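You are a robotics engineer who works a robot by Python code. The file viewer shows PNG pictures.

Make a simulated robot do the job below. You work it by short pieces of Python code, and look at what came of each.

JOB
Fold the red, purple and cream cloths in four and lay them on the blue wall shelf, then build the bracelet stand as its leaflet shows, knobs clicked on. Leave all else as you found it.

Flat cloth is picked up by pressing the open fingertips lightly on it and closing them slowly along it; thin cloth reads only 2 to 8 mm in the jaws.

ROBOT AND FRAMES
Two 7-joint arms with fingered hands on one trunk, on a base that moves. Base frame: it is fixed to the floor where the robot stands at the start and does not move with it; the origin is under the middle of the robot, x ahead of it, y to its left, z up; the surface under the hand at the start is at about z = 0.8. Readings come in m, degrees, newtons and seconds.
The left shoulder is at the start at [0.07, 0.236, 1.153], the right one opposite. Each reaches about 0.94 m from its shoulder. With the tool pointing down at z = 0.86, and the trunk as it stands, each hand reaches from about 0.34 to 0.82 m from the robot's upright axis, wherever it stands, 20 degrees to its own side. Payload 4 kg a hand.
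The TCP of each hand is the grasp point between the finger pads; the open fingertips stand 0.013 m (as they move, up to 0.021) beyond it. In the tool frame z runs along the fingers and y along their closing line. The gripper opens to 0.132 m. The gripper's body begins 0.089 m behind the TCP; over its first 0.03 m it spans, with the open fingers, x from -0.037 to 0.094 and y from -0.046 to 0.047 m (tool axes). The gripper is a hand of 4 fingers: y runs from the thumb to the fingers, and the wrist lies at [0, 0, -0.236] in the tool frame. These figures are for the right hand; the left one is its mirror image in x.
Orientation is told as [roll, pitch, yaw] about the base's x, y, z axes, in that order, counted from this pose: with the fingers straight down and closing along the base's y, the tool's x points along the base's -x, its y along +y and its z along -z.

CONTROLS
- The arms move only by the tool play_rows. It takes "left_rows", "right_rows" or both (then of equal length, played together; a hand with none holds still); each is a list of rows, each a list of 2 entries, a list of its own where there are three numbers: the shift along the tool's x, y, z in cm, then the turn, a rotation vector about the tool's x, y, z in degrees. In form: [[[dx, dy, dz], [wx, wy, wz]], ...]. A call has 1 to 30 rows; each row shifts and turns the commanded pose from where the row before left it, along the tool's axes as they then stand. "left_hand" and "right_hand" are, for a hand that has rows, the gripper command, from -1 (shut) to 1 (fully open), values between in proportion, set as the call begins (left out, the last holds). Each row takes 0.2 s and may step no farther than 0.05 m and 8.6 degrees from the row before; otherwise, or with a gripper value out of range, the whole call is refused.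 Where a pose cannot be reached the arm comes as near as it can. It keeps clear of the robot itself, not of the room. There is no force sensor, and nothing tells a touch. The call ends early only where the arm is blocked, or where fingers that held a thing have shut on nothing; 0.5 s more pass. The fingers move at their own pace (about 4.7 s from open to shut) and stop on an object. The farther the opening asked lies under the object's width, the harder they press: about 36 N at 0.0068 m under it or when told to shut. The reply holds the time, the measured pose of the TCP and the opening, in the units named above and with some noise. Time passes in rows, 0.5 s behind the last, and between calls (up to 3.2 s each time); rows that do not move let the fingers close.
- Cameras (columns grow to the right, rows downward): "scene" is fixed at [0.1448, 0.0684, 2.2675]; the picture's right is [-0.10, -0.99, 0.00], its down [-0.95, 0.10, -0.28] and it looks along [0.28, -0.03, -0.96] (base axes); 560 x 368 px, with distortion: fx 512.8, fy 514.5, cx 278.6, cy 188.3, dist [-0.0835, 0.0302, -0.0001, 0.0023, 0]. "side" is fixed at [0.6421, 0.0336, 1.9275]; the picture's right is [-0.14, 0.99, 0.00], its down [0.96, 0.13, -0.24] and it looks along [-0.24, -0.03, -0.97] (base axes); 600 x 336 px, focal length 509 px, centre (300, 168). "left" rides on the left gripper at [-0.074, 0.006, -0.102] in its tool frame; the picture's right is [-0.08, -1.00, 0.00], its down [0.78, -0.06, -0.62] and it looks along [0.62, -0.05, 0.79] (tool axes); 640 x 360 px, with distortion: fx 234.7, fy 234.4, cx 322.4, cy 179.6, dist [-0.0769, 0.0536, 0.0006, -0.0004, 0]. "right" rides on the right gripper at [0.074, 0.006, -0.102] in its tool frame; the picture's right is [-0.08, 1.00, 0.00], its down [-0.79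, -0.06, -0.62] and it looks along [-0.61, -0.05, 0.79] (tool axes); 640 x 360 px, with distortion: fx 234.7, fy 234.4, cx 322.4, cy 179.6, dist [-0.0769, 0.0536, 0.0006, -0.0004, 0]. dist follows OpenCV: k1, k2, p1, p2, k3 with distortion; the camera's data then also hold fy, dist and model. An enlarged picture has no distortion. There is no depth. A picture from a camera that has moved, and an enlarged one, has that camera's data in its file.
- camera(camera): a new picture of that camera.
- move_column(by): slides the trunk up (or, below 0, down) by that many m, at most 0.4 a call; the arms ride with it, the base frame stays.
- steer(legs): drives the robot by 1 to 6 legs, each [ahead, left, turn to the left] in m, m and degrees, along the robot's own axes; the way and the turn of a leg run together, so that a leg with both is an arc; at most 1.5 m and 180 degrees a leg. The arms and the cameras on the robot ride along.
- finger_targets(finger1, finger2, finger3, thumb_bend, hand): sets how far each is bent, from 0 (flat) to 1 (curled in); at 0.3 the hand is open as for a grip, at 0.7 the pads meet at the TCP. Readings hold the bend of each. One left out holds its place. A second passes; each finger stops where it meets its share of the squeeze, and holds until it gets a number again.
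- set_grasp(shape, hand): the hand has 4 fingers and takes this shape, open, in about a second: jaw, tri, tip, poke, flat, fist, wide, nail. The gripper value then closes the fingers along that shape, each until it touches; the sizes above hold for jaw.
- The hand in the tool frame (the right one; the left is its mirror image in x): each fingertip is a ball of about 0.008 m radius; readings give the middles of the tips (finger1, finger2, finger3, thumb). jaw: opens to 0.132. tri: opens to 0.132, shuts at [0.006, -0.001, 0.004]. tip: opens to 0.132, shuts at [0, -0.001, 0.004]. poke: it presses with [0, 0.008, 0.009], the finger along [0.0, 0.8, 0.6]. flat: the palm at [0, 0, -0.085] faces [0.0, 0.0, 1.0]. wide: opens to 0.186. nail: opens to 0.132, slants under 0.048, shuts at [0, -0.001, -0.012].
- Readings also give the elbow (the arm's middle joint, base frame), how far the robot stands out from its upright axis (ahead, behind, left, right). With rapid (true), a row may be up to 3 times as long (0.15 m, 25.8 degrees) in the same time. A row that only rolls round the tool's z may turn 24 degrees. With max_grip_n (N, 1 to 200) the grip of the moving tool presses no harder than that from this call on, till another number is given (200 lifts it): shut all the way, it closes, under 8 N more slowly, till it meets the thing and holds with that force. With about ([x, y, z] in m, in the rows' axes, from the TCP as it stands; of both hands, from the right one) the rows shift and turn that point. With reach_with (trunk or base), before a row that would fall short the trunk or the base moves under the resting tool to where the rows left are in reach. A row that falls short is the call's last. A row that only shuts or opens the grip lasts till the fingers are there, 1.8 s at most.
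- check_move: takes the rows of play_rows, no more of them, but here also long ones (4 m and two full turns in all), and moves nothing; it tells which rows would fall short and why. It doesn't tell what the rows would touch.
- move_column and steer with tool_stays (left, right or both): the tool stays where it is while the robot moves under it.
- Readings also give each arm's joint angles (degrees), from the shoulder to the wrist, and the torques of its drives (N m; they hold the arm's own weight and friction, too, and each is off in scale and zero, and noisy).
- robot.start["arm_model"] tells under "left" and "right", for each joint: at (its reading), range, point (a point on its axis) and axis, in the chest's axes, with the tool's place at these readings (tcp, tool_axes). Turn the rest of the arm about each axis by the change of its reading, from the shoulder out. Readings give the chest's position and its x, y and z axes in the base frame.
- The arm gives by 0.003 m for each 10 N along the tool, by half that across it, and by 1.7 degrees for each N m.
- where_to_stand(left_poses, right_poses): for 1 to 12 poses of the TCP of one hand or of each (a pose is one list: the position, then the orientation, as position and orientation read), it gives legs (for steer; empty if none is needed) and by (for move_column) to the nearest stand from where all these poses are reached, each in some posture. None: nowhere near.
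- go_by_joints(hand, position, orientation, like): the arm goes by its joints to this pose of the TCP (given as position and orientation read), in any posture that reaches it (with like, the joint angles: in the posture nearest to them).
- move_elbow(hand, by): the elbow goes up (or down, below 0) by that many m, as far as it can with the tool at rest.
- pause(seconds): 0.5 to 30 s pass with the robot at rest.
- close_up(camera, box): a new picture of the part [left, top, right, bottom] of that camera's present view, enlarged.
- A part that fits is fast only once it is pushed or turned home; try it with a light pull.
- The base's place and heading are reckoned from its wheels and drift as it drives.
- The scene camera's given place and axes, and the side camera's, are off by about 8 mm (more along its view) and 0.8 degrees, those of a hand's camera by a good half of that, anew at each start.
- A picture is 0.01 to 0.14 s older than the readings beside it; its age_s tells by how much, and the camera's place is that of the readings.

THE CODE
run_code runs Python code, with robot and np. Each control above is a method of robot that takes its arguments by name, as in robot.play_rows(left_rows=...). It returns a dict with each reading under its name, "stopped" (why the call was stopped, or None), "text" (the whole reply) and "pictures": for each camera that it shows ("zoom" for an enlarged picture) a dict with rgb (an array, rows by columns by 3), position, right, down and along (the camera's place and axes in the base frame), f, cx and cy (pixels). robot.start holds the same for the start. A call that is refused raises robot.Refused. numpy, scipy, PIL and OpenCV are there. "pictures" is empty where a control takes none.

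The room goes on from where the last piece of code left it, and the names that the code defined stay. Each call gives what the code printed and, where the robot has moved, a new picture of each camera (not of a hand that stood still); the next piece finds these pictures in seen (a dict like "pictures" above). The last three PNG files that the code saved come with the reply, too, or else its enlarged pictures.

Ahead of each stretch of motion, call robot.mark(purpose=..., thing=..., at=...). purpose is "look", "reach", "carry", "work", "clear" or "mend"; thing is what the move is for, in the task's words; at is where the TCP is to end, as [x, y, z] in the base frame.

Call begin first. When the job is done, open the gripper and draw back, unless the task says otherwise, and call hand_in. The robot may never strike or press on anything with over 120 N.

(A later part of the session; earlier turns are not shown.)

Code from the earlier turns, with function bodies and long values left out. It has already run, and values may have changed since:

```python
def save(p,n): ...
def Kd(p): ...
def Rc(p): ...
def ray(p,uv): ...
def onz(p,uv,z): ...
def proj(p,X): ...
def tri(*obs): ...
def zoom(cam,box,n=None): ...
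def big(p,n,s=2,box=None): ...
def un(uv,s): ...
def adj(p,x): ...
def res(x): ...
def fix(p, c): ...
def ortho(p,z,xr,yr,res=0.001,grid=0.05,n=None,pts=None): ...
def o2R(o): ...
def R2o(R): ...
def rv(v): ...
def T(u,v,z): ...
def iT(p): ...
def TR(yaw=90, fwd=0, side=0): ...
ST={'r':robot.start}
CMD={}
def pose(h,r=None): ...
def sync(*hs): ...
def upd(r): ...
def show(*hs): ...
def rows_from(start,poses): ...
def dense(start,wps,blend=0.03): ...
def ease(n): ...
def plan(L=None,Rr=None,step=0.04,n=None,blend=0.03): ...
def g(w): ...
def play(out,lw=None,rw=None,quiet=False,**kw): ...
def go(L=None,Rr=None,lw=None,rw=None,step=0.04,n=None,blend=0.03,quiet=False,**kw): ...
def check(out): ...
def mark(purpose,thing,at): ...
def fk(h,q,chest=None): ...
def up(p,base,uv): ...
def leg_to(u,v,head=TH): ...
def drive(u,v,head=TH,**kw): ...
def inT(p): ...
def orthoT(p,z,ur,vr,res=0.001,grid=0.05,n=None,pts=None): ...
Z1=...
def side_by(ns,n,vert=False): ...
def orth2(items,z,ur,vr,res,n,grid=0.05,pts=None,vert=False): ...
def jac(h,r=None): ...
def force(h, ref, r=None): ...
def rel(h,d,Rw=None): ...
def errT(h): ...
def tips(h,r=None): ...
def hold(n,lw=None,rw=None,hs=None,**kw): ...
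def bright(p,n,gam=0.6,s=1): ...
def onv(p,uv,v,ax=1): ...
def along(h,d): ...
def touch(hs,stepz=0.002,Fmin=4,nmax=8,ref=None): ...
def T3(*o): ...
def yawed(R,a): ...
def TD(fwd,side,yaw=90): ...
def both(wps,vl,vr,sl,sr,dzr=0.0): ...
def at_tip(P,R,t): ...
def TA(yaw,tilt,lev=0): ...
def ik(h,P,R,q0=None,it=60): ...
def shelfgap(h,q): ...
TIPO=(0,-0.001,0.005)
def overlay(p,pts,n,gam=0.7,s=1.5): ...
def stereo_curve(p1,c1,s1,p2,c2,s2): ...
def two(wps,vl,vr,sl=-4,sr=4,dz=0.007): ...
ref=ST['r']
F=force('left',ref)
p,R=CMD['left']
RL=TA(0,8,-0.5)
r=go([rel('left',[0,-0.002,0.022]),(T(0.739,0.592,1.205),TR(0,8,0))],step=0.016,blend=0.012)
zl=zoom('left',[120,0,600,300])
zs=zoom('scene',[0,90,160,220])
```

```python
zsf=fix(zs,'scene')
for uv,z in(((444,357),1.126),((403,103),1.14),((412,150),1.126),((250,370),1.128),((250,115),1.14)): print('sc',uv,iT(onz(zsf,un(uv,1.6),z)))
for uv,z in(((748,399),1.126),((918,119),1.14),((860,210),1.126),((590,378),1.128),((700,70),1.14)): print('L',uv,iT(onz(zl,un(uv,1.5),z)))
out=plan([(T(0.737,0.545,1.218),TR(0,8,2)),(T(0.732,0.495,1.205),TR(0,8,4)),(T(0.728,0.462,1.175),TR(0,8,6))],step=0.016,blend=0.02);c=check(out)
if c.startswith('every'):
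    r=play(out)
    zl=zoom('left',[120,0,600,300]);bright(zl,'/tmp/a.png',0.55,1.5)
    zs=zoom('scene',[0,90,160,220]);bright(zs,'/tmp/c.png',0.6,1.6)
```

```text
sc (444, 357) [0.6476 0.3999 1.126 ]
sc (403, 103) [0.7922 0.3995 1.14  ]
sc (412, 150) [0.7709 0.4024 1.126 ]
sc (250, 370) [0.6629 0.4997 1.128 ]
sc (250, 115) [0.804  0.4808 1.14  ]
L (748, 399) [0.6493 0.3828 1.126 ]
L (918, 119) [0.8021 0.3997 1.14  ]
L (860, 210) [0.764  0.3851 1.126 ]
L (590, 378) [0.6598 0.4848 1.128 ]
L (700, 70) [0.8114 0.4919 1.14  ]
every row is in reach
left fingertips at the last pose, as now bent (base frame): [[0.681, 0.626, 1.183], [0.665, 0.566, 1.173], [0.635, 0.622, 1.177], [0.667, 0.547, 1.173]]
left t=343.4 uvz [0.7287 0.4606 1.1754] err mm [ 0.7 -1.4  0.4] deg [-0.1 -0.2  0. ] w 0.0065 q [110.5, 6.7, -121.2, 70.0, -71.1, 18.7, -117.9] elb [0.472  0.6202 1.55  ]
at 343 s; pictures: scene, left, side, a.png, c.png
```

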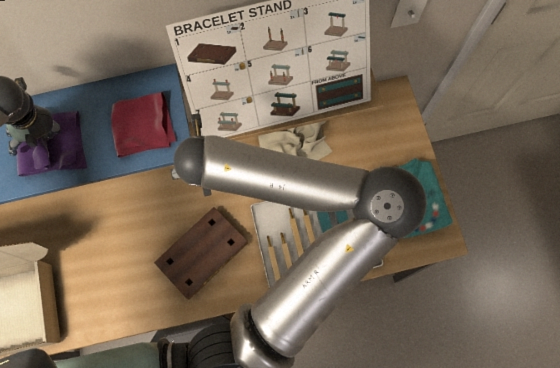

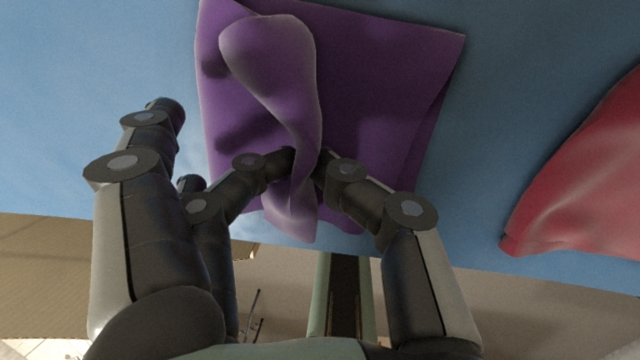

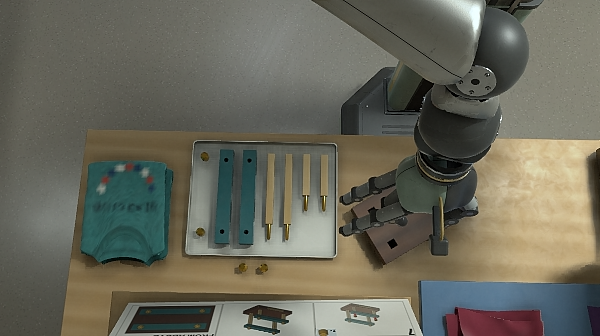

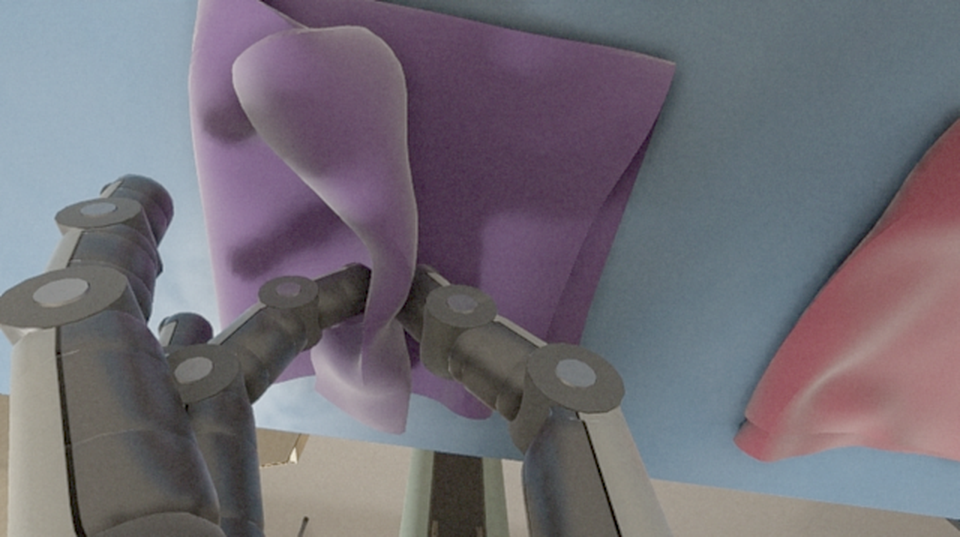

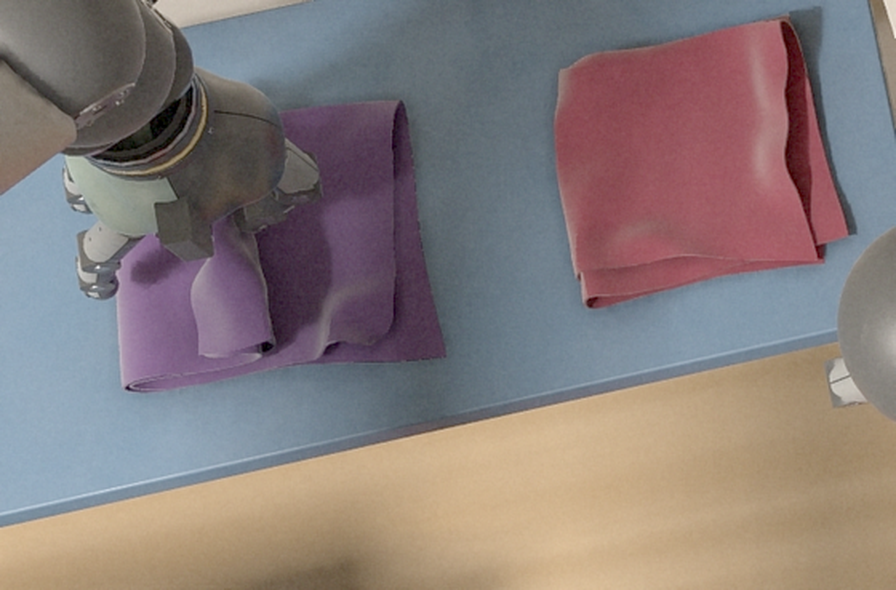

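```python
zsf=fix(zs,'scene')
for uv,z in(((444,357),1.126),((403,103),1.14),((123,386),1.133),((118,300),1.135),((200,355),1.16),((272,345),1.16)): print('sc',uv,iT(onz(zsf,un(uv,1.6),z)))
for uv,z in(((675,65),1.14),((582,340),1.126),((197,10),1.14),((195,150),1.137),((220,320),1.135)): print('L',uv,iT(onz(zl,un(uv,1.5),z)))
print(tips('left'))
```

```text
sc (444, 357) [0.6476 0.3999 1.126 ]
sc (403, 103) [0.7922 0.3995 1.14  ]
sc (123, 386) [0.667  0.5632 1.133 ]
sc (118, 300) [0.7151 0.561  1.135 ]
sc (200, 355) [0.6626 0.5112 1.16  ]
sc (272, 345) [0.6596 0.4747 1.16  ]
L (675, 65) [0.7988 0.3942 1.14  ]
L (582, 340) [0.6957 0.3892 1.126 ]
L (197, 10) [0.8024 0.537  1.14  ]
L (195, 150) [0.7618 0.5475 1.137 ]
L (220, 320) [0.6899 0.5515 1.135 ]
[[0.7525 0.5385 1.1829]
 [0.7289 0.4805 1.174 ]
 [0.7062 0.5392 1.1768]
 [0.7288 0.4622 1.174 ]]
at 343 s; pictures: none, as the robot has not moved
```

```python
out=plan([(T(0.726,0.440,1.169),TR(4,8,5)),(T(0.725,0.426,1.163),TR(6,8,4))],step=0.012,blend=0.01);c=check(out)
if c.startswith('every'):
    r=play(out)
    zs0=zoom('scene',[0,90,160,220]);bright(zs0,'/tmp/b.png',0.6,1.6)
    r=hold(5,lw=0.026);print(tips('left'))
    zl=zoom('left',[120,0,600,300]);bright(zl,'/tmp/a.png',0.55,1.5)
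    zs=zoom('scene',[0,90,160,220]);bright(zs,'/tmp/c.png',0.6,1.6)
```

```text
every row is in reach
left fingertips at the last pose, as now bent (base frame): [[0.674, 0.591, 1.167], [0.664, 0.53, 1.16], [0.629, 0.581, 1.16], [0.668, 0.511, 1.161]]
left t=344.8 uvz [0.7258 0.4243 1.1631] err mm [ 0.8 -1.7  0.1] deg [ 0.1 -0.1 -0.2] w 0.0065 q [107.9, 3.7, -118.9, 67.5, -70.8, 17.7, -110.5] elb [0.4759 0.6015 1.536 ]
left t=346.6 uvz [0.7257 0.4245 1.1632] err mm [ 0.7 -1.5  0.2] deg [ 0.1 -0.1 -0.2] w 0.0265 q [107.9, 3.8, -118.9, 67.5, -70.8, 17.7, -110.5] elb [0.4759 0.6015 1.536 ]
[[0.7372 0.5255 1.1817]
 [0.7246 0.4457 1.16  ]
 [0.6921 0.5231 1.1772]
 [0.7291 0.4015 1.1577]]
at 347 s; pictures: scene, left, side, b.png, a.png, c.png
```

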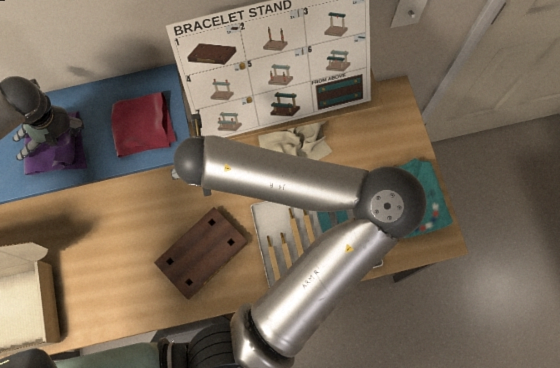

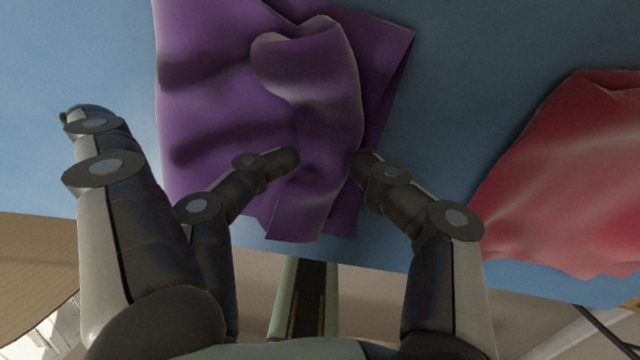

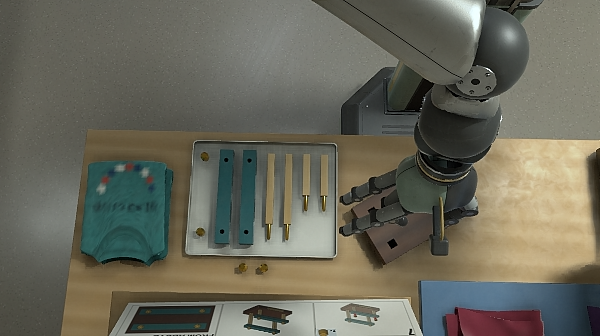

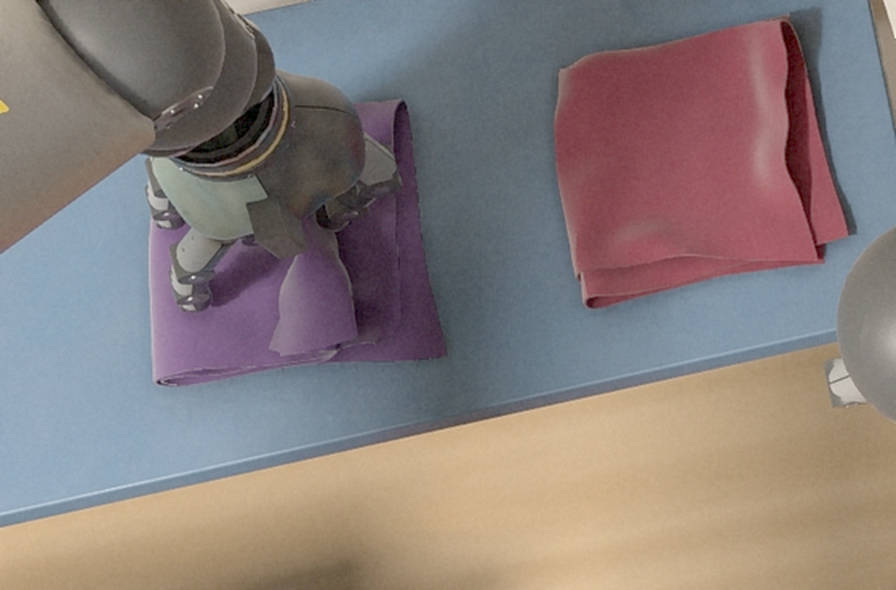

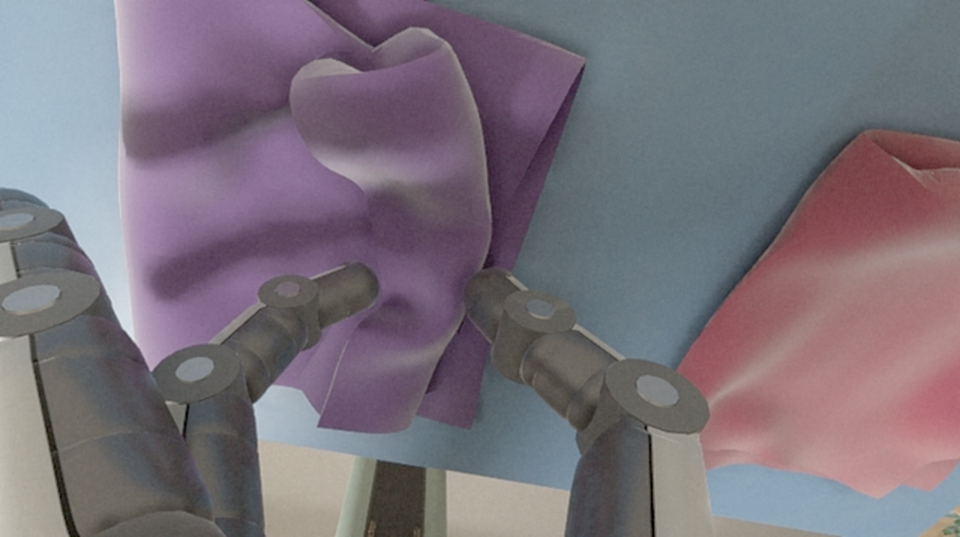

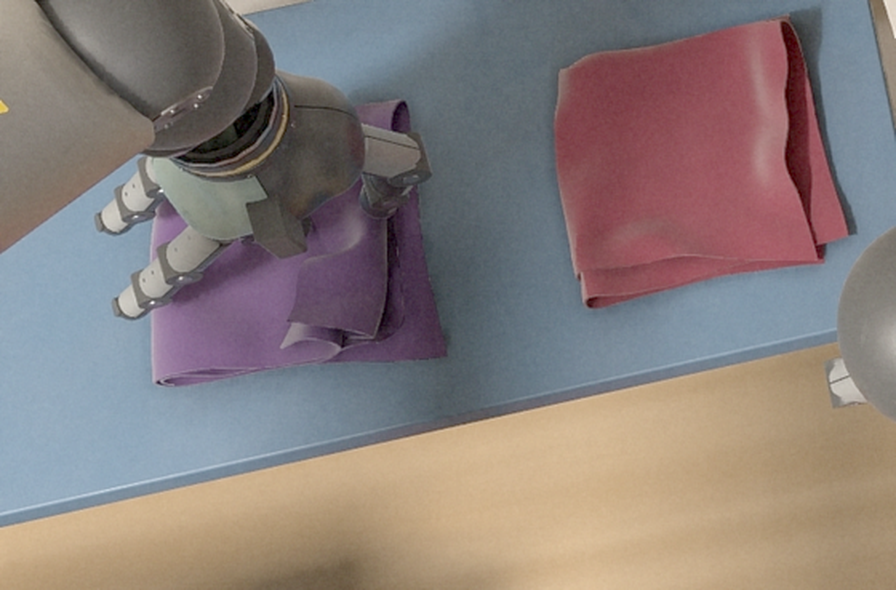

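```python
ref=ST['r']
out=plan([(T(0.724,0.415,1.157),TR(6,8,2)),(T(0.720,0.365,1.155),TR(6,8,1))],step=0.012,blend=0.006);c=check(out)
if c.startswith('every'):
    r=play(out);print(tips('left'),force('left',ref))
    zl=zoom('left',[120,0,600,300]);bright(zl,'/tmp/a.png',0.55,1.5)
    zs=zoom('scene',[0,90,160,220]);bright(zs,'/tmp/c.png',0.6,1.6)
```

```text
every row is in reach
left fingertips at the last pose, as now bent (base frame): [[0.669, 0.551, 1.169], [0.666, 0.47, 1.15], [0.624, 0.543, 1.164], [0.676, 0.427, 1.151]]
left t=348.8 uvz [0.7198 0.3642 1.1556] err mm [-0.2 -0.8  0.6] deg [-0.1  0.1 -0.2] w 0.0265 q [105.8, -2.1, -116.9, 62.5, -69.7, 18.8, -108.1] elb [0.4766 0.566  1.5238]
[[0.7314 0.466  1.1686]
 [0.7187 0.3852 1.1512]
 [0.6855 0.4624 1.1639]
 [0.7232 0.3409 1.1514]] [-0.3487  0.2958  1.149 ]
at 349 s; pictures: scene, left, side, a.png, c.png
```

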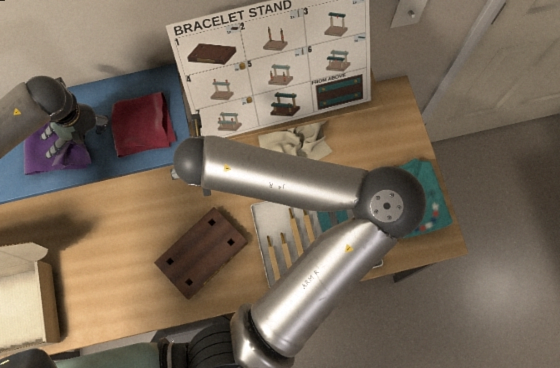

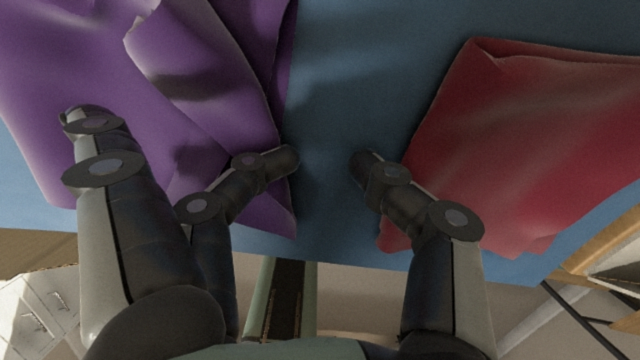

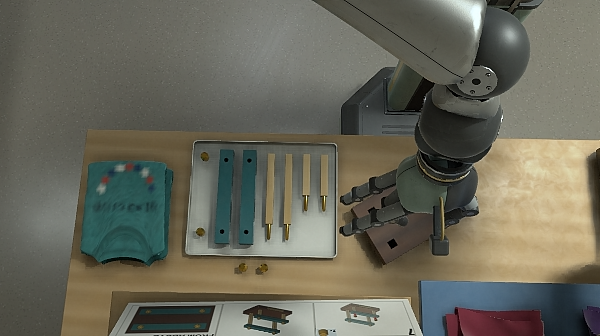

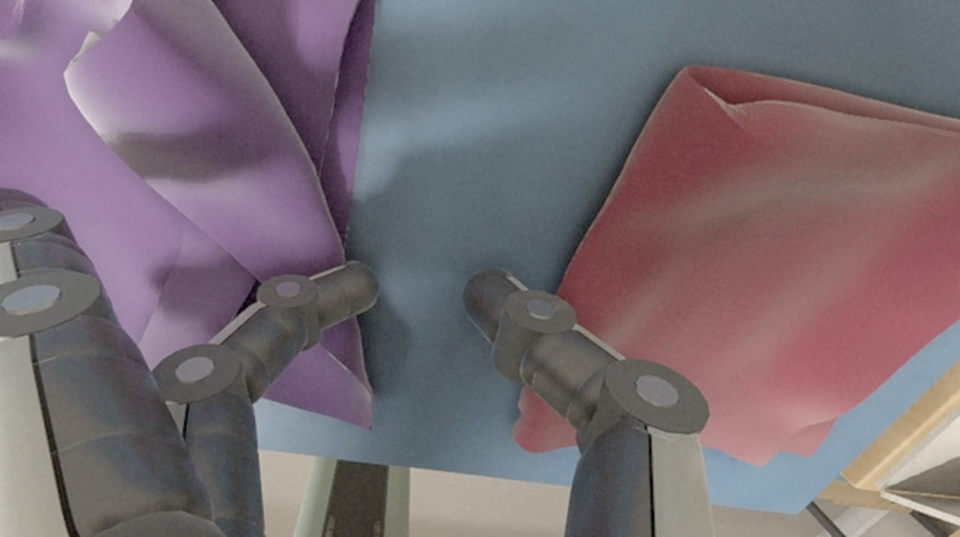

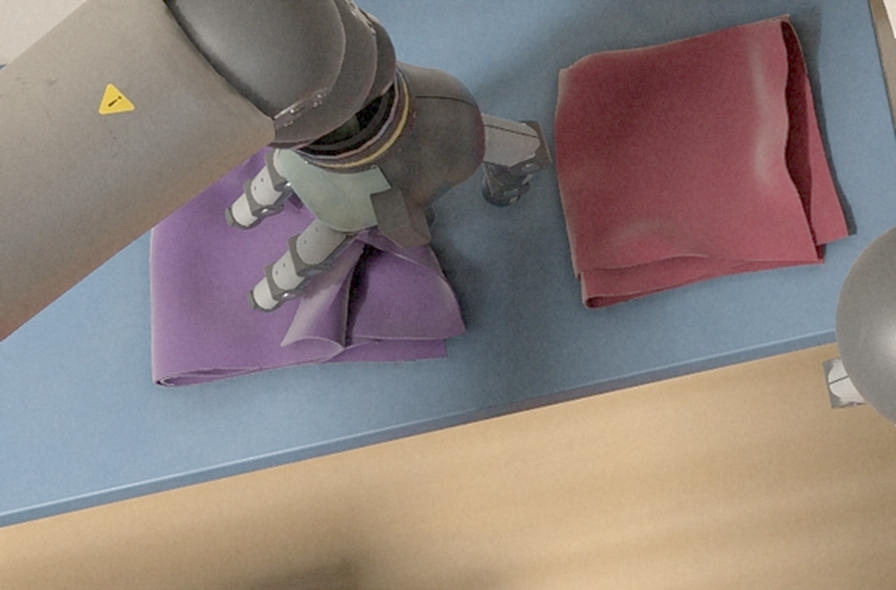

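```python
out=plan([(T(0.722,0.362,1.19),TR(6,8,1)),(T(0.73,0.44,1.215),TR(3,8,1))],step=0.03,blend=0.02);c=check(out)
if c.startswith('every'):
    r=play(out)
    zl=zoom('left',[180,20,520,270]);bright(zl,'/tmp/a.png',0.55,1.5)
    zs=zoom('scene',[0,90,160,220]);bright(zs,'/tmp/c.png',0.6,1.6)
    orth2([zl,fix(zs,'scene')],1.145,(0.63,0.83),(0.35,0.58),0.0004,'/tmp/b.png',0.02)
```

```text
every row is in reach
left fingertips at the last pose, as now bent (base frame): [[0.675, 0.627, 1.229], [0.668, 0.546, 1.211], [0.63, 0.62, 1.224], [0.676, 0.502, 1.211]]
left t=350.3 uvz [0.7304 0.4383 1.2152] err mm [ 0.4 -1.7  0.2] deg [ 0.2 -0.2  0. ] w 0.0265 q [112.6, 7.7, -117.0, 69.1, -72.3, 21.4, -115.7] elb [0.4667 0.6247 1.564 ]
at 350 s; pictures: scene, left, side, a.png, c.png, b.png
```

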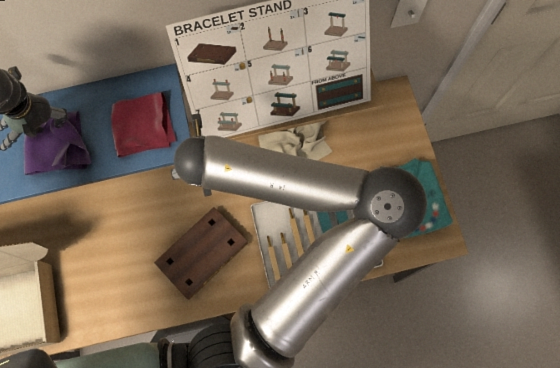

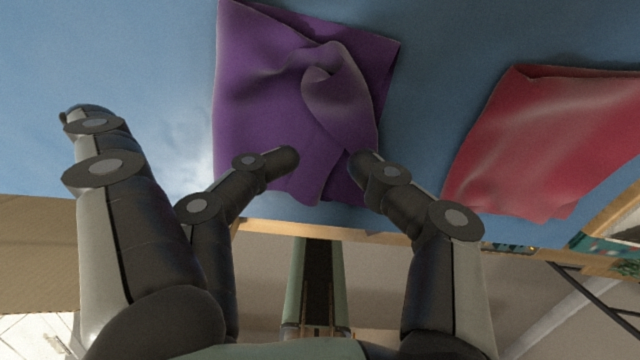

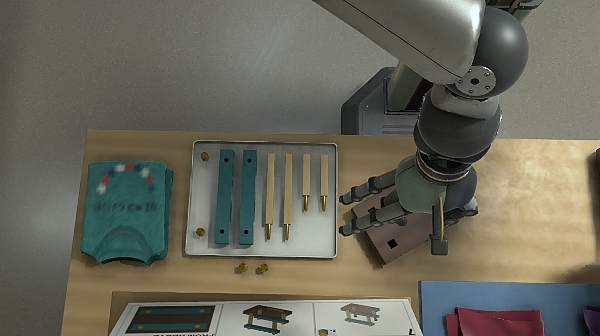

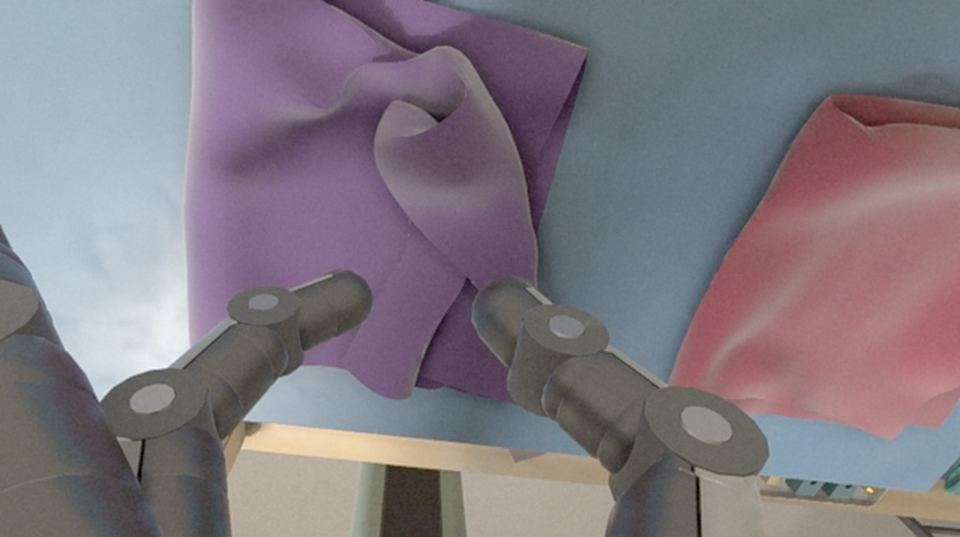

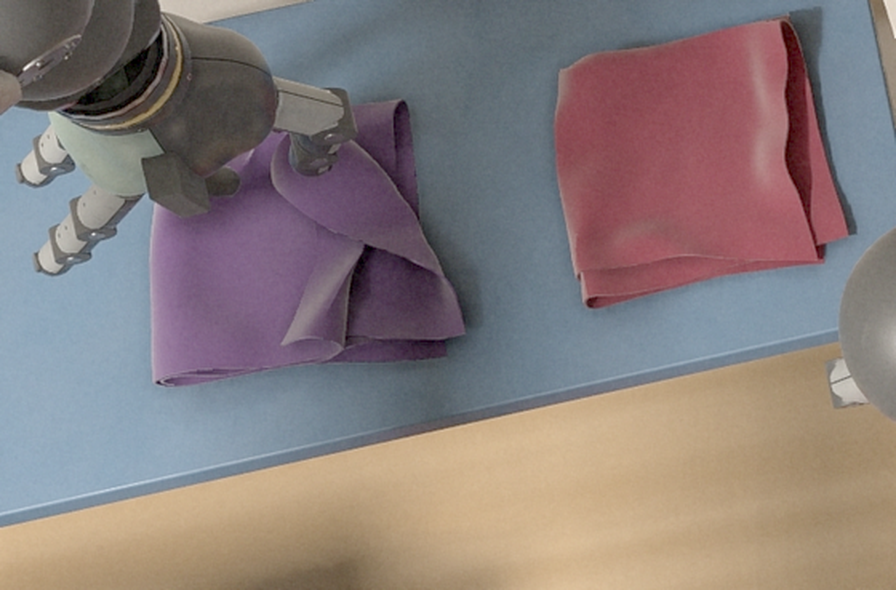

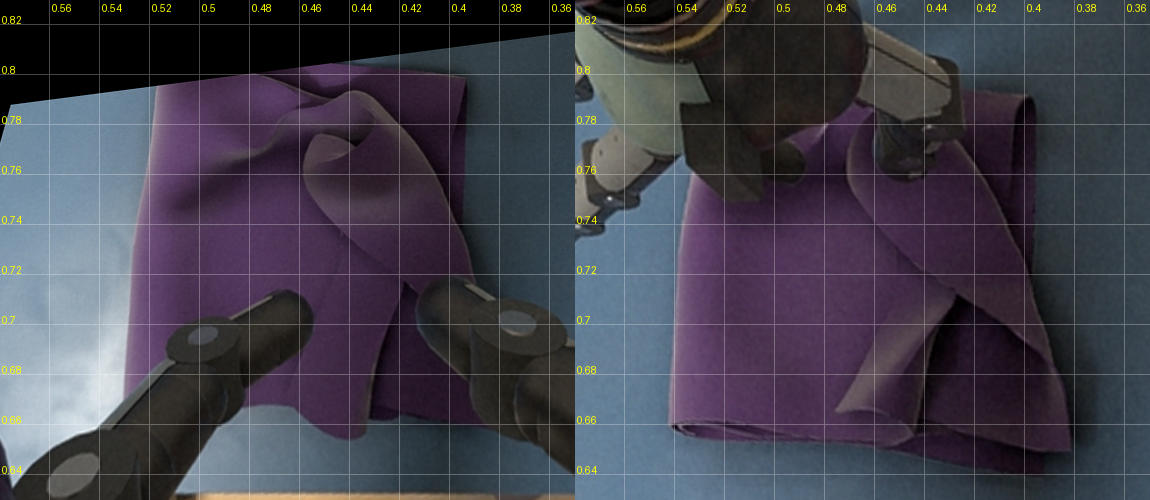

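```python
RL=TR(8,4,-12);FO=(0,0.058,0.005)
out=plan([at_tip((0.750,0.480,1.20),RL,FO),at_tip((0.755,0.481,1.178),RL,FO)],n=12,blend=0.01);c=check(out)
if c.startswith('every'):
    r=play(out,lw=0.10);print(tips('left'),r['left_fingertips'])
    zl=zoom('left',[120,20,460,270]);t=tips('left')
    overlay(zl,[(t[1],'red'),((t[1][0],t[1][1],1.14),'lime'),((0.772,0.385,1.14),'cyan')],'/tmp/a.png',0.55)
```

```text
every row is in reach
left fingertips at the last pose, as now bent (base frame): [[0.701, 0.617, 1.185], [0.701, 0.533, 1.186], [0.657, 0.606, 1.184], [0.712, 0.492, 1.197]]
left t=353.0 uvz [0.7634 0.4244 1.1962] err mm [ 0.7 -1.5  0.8] deg [ 0.3  0.2 -0.3] w 0.0983 q [106.2, 8.1, -115.7, 55.2, -66.9, 31.1, -119.6] elb [0.4781 0.6275 1.528 ]
[[0.7718 0.5271 1.1865]
 [0.7564 0.4786 1.179 ]
 [0.7264 0.5214 1.1853]
 [0.7724 0.3653 1.2049]] [[-0.0228, 0.1004, -0.0107], [-0.0002, 0.057, 0.0054], [0.023, 0.1012, -0.0114], [-0.0007, -0.0603, 0.004]]
at 353 s; pictures: scene, left, side, a.png
```

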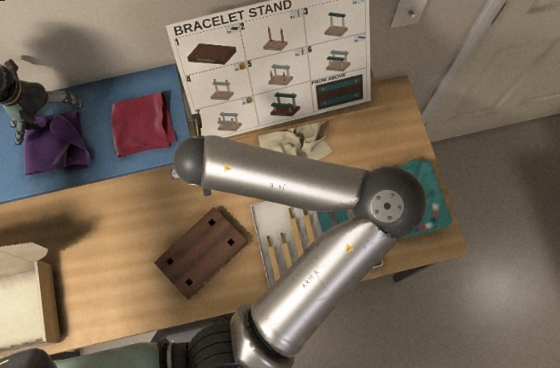

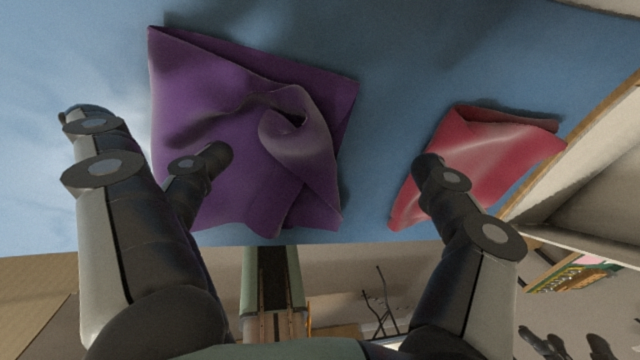

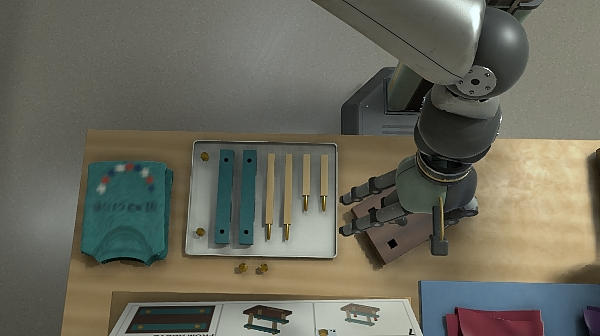

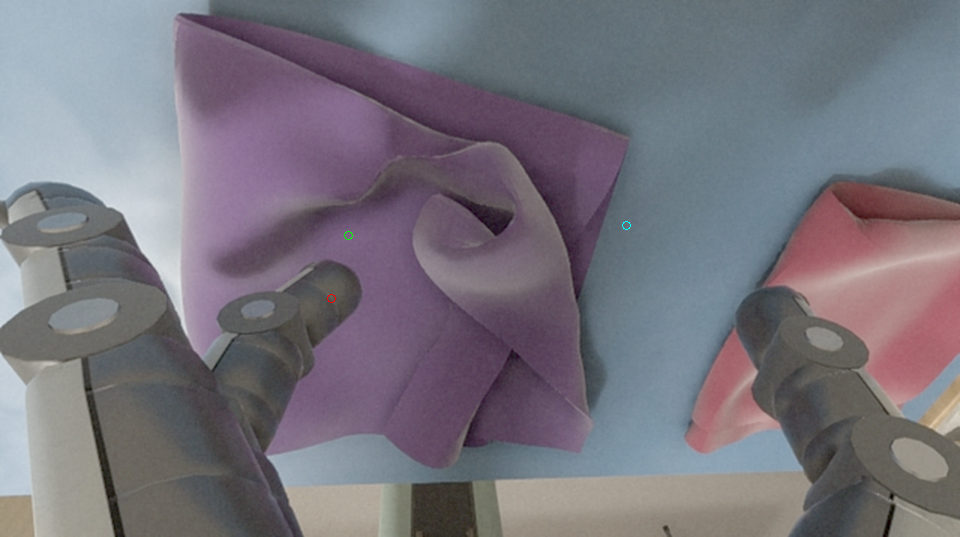

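```python
RL=TR(8,3,-10);ref=ST['r']
out=plan([at_tip((0.756,0.478,1.149),RL,FO),at_tip((0.762,0.44,1.148),RL,FO),at_tip((0.772,0.41,1.149),RL,FO)],step=0.012,blend=0.008);c=check(out)
if c.startswith('every'):
    r=play(out);print(tips('left'),force('left',ref))
    zl=zoom('left',[60,0,460,270]);bright(zl,'/tmp/a.png',0.55,1.5)
    zs=zoom('scene',[0,90,160,220]);bright(zs,'/tmp/c.png',0.6,1.6)
```

```text
every row is in reach
left fingertips at the last pose, as now bent (base frame): [[0.727, 0.549, 1.157], [0.716, 0.5, 1.149], [0.682, 0.537, 1.157], [0.747, 0.388, 1.171]]
left t=356.4 uvz [0.7794 0.3533 1.1645] err mm [-0.4 -1.1  0.2] deg [-0.   0.1 -0.1] w 0.0983 q [100.6, -11.4, -128.3, 30.6, -64.4, 44.4, -120.0] elb [0.4731 0.5132 1.4862]
[[0.7876 0.4562 1.1576]
 [0.772  0.4079 1.149 ]
 [0.7421 0.4505 1.1571]
 [0.7886 0.2939 1.1714]] [-0.65   -2.8286 -0.8293]
at 356 s; pictures: scene, left, side, a.png, c.png
```

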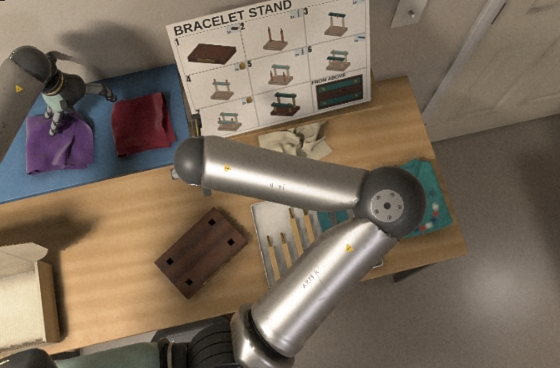

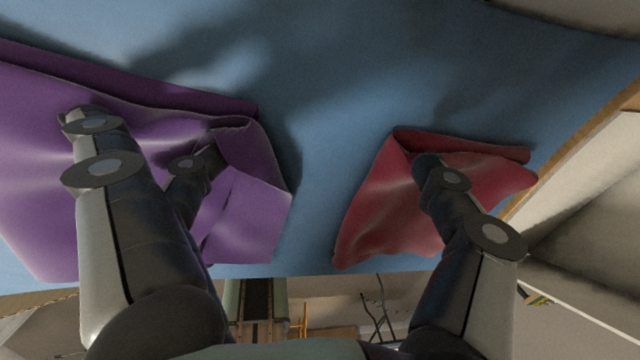

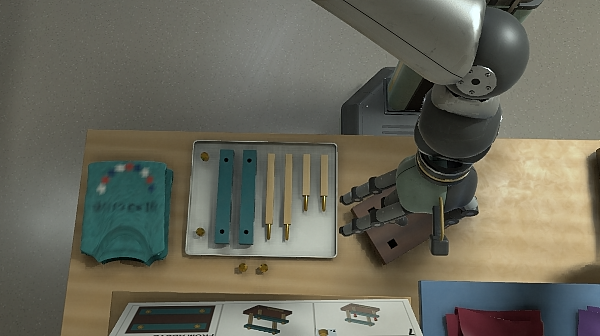

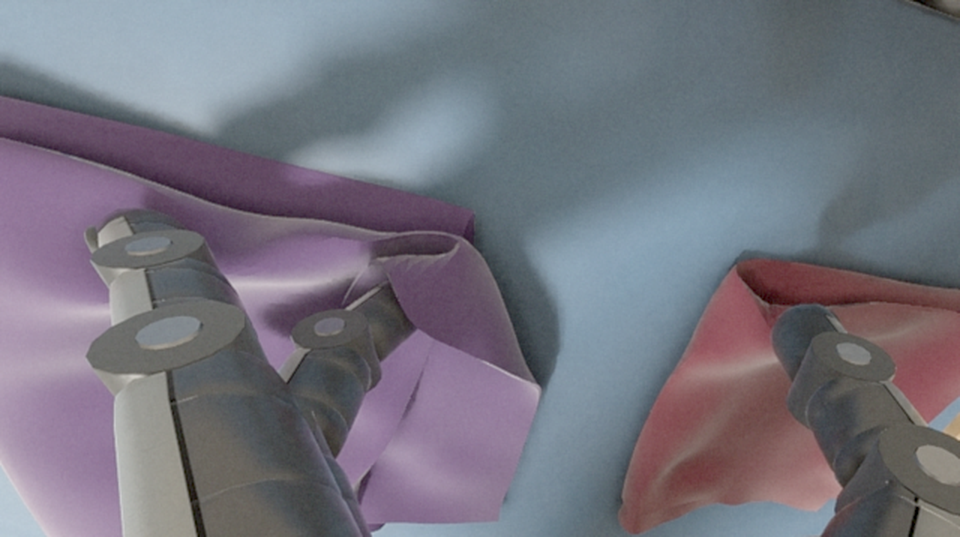

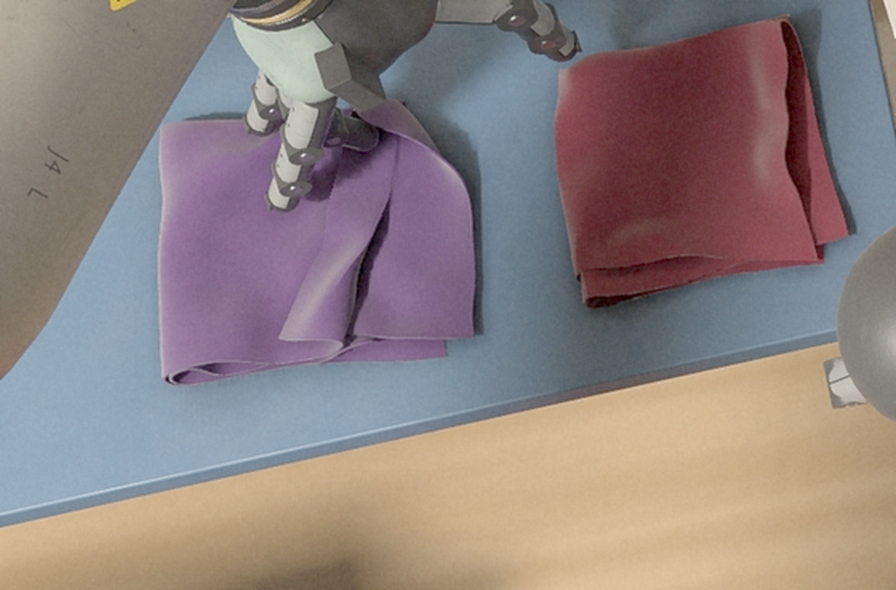

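```python
out=plan([at_tip((0.772,0.380,1.153),TR(8,10,-8),FO),at_tip((0.768,0.372,1.165),TR(6,12,-7),FO),at_tip((0.745,0.40,1.195),TR(4,10,-8),FO),at_tip((0.695,0.485,1.185),TR(0,4,-10),FO)],step=0.02,blend=0.008);c=check(out)
if c.startswith('every'):
    r=play(out);print(tips('left'))
    zl=zoom('left',[100,0,500,270]);bright(zl,'/tmp/a.png',0.55,1.5)
    zs=zoom('scene',[0,90,160,220]);bright(zs,'/tmp/c.png',0.6,1.6)
```

```text
every row is in reach
left fingertips at the last pose, as now bent (base frame): [[0.647, 0.612, 1.194], [0.631, 0.565, 1.185], [0.602, 0.607, 1.192], [0.645, 0.45, 1.207]]
left t=360.0 uvz [0.6946 0.4281 1.2005] err mm [-0.1 -0.6  0.5] deg [ 0.1 -0.1 -0.1] w 0.0999 q [109.3, 18.1, -110.4, 79.8, -67.7, 21.2, -115.2] elb [0.4642 0.6866 1.545 ]
[[0.7167 0.5291 1.1954]
 [0.6953 0.4834 1.1854]
 [0.671  0.5296 1.1927]
 [0.6954 0.3681 1.207 ]]
at 360 s; pictures: scene, left, side, a.png, c.png
```

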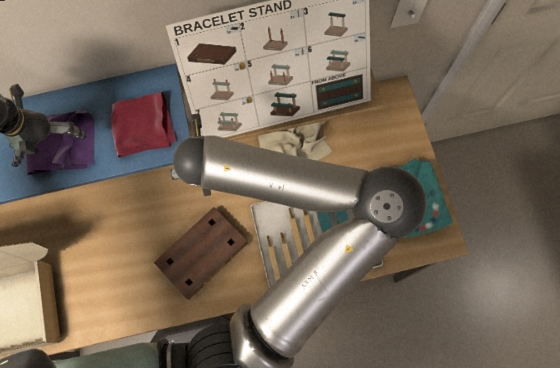

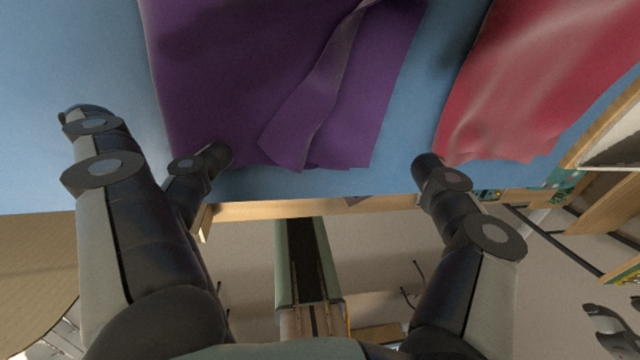

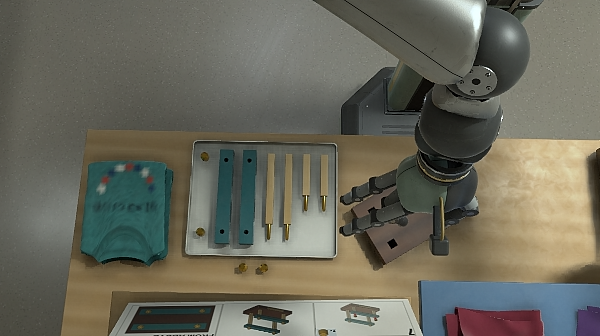

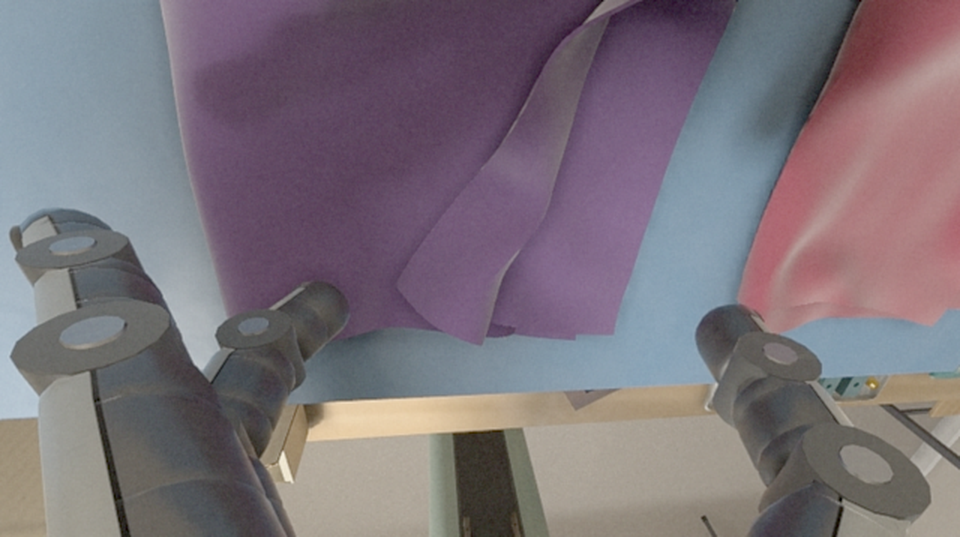

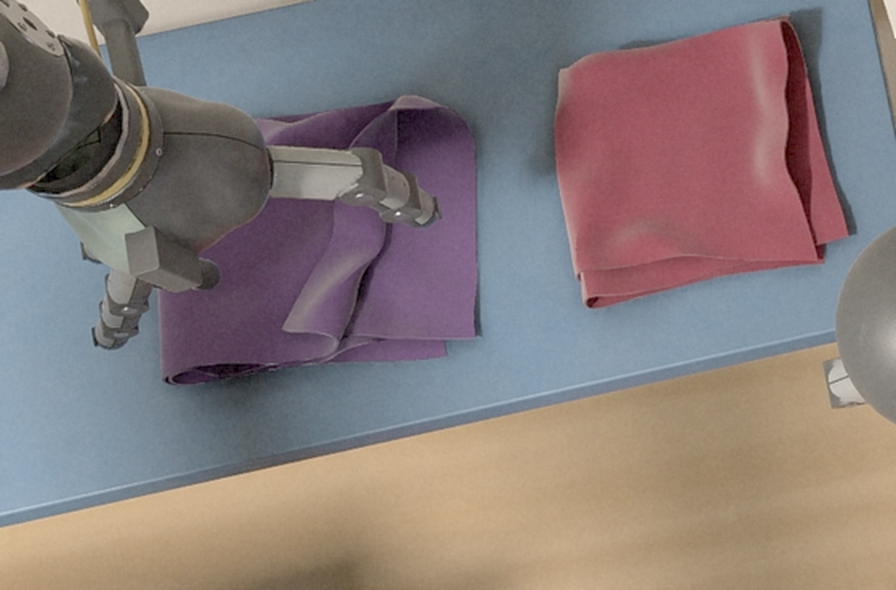

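```python
zsf=fix(zs,'scene')
T3((zl,un((398,287),1.5)),(zsf,un((283,330),1.6)))
RL=TR(0,4,-10)
out=plan([at_tip((0.688,0.484,1.150),RL,FO),at_tip((0.688,0.44,1.149),RL,FO),at_tip((0.688,0.405,1.151),RL,FO),at_tip((0.686,0.392,1.165),RL,FO),at_tip((0.68,0.395,1.20),TR(0,8,-8),FO)],step=0.014,blend=0.008);c=check(out)
if c.startswith('every'):
    r=play(out);print(tips('left'))
    zl=zoom('left',[40,0,440,270]);bright(zl,'/tmp/a.png',0.55,1.5)
    zs=zoom('scene',[0,90,160,220]);bright(zs,'/tmp/c.png',0.6,1.6)
```

```text
[0.6785 0.4714 1.1366] [0.0057, 0.0057]
every row is in reach
left fingertips at the last pose, as now bent (base frame): [[0.642, 0.521, 1.212], [0.627, 0.474, 1.2], [0.597, 0.515, 1.207], [0.641, 0.358, 1.218]]
left t=363.1 uvz [0.679  0.3376 1.2135] err mm [-0.3 -0.7  0.5] deg [0.  0.2 0.2] w 0.0999 q [109.7, 7.0, -107.0, 77.9, -69.4, 16.9, -105.5] elb [0.4709 0.6182 1.5519]
[[0.6998 0.439  1.2132]
 [0.6797 0.3933 1.2004]
 [0.6543 0.4388 1.2076]
 [0.6805 0.2773 1.218 ]]
at 363 s; pictures: scene, left, side, a.png, c.png
```

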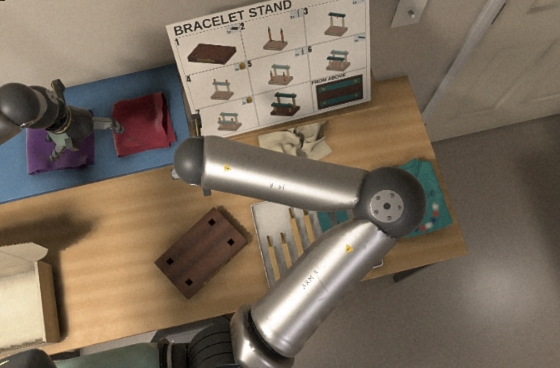

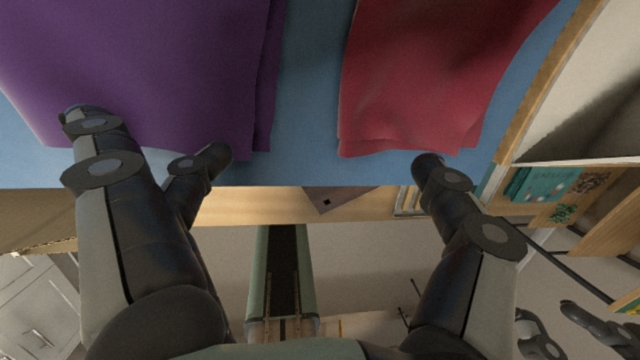

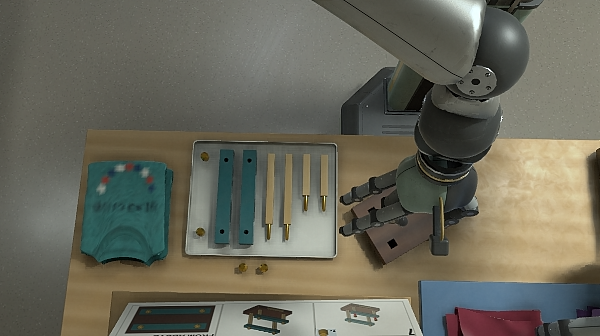

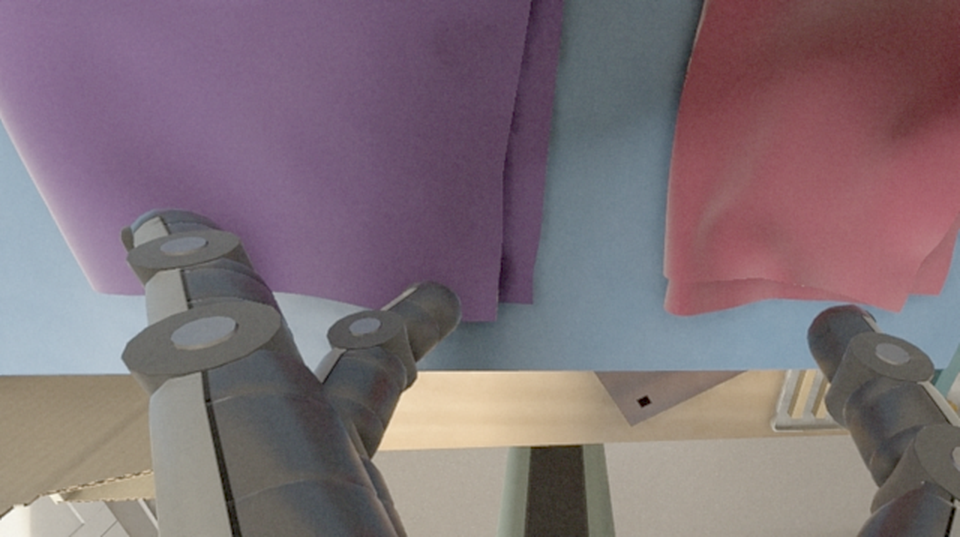

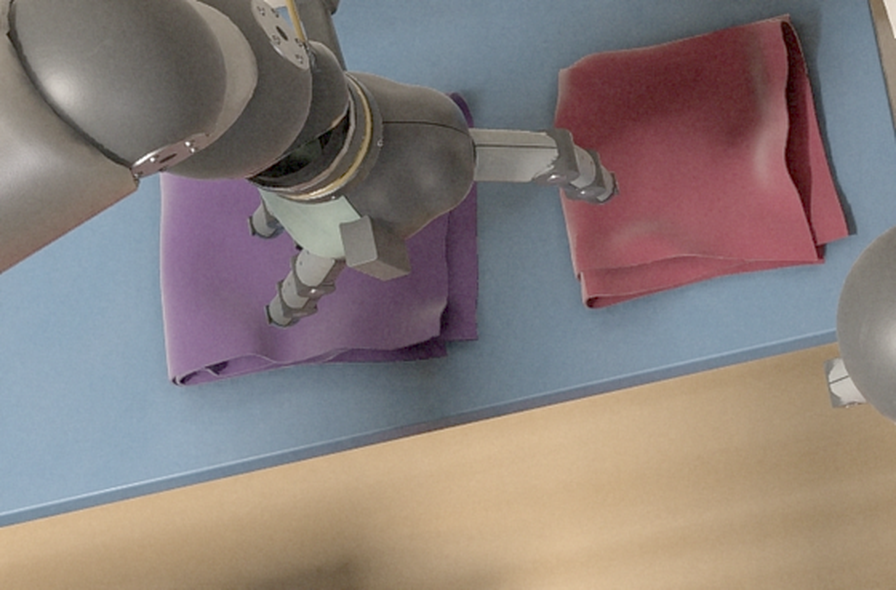

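```python
mark('clear','purple cloth',T(0.594,0.42,1.24))
r=go([(T(0.594,0.42,1.24),TR(0,15,-2))],lw=0.036,step=0.04)
mark('reach','cream cloth',T(0.525,-0.06,0.97))
r=drive(0.0,-0.11)
zs=zoom('scene',[0,80,200,200]);bright(zs,'/tmp/c.png',0.7,1.7)
save(Z1['cream'],'/tmp/a.png')
print(iT(seen['left']['position']),iT(r['pictures']['left']['position']))
```

```text
left t=364.6 uvz [0.5936 0.4198 1.241 ] err mm [-0.4 -0.2  1. ] deg [-0.2  0.2 -0.1] w 0.0427 q [121.8, 20.2, -110.1, 111.7, -68.9, 9.4, -88.7] elb [0.4312 0.6985 1.612 ]
base uv [ 0.     -0.1164] 6.8
left t=368.3 uvz [ 0.5258 -0.0677  1.2408] err mm [0. 0. 0.] deg [0. 0. 0.] w 0.0359 q [121.7, 20.1, -110.1, 111.5, -69.0, 9.5, -88.8] elb [0.3647 0.2123 1.6121]
right t=368.3 uvz [ 0.4708 -0.3688  1.2452] err mm [0. 0. 0.] deg [0. 0. 0.] w 0.0365 q [136.9, 56.3, -125.0, 132.3, -68.9, 7.5, -106.5] elb [ 0.2287 -0.6245  1.5889]
Traceback (most recent call last):
  File "code144", line 8, in <module>
    print(iT(seen['left']['position']),iT(r['pictures']['left']['position']))
                                          ~~~~~~~~~~~~~^^^^^^^^
KeyError: 'left'
at 368 s; pictures: scene, right, left, side, c.png, a.png
```

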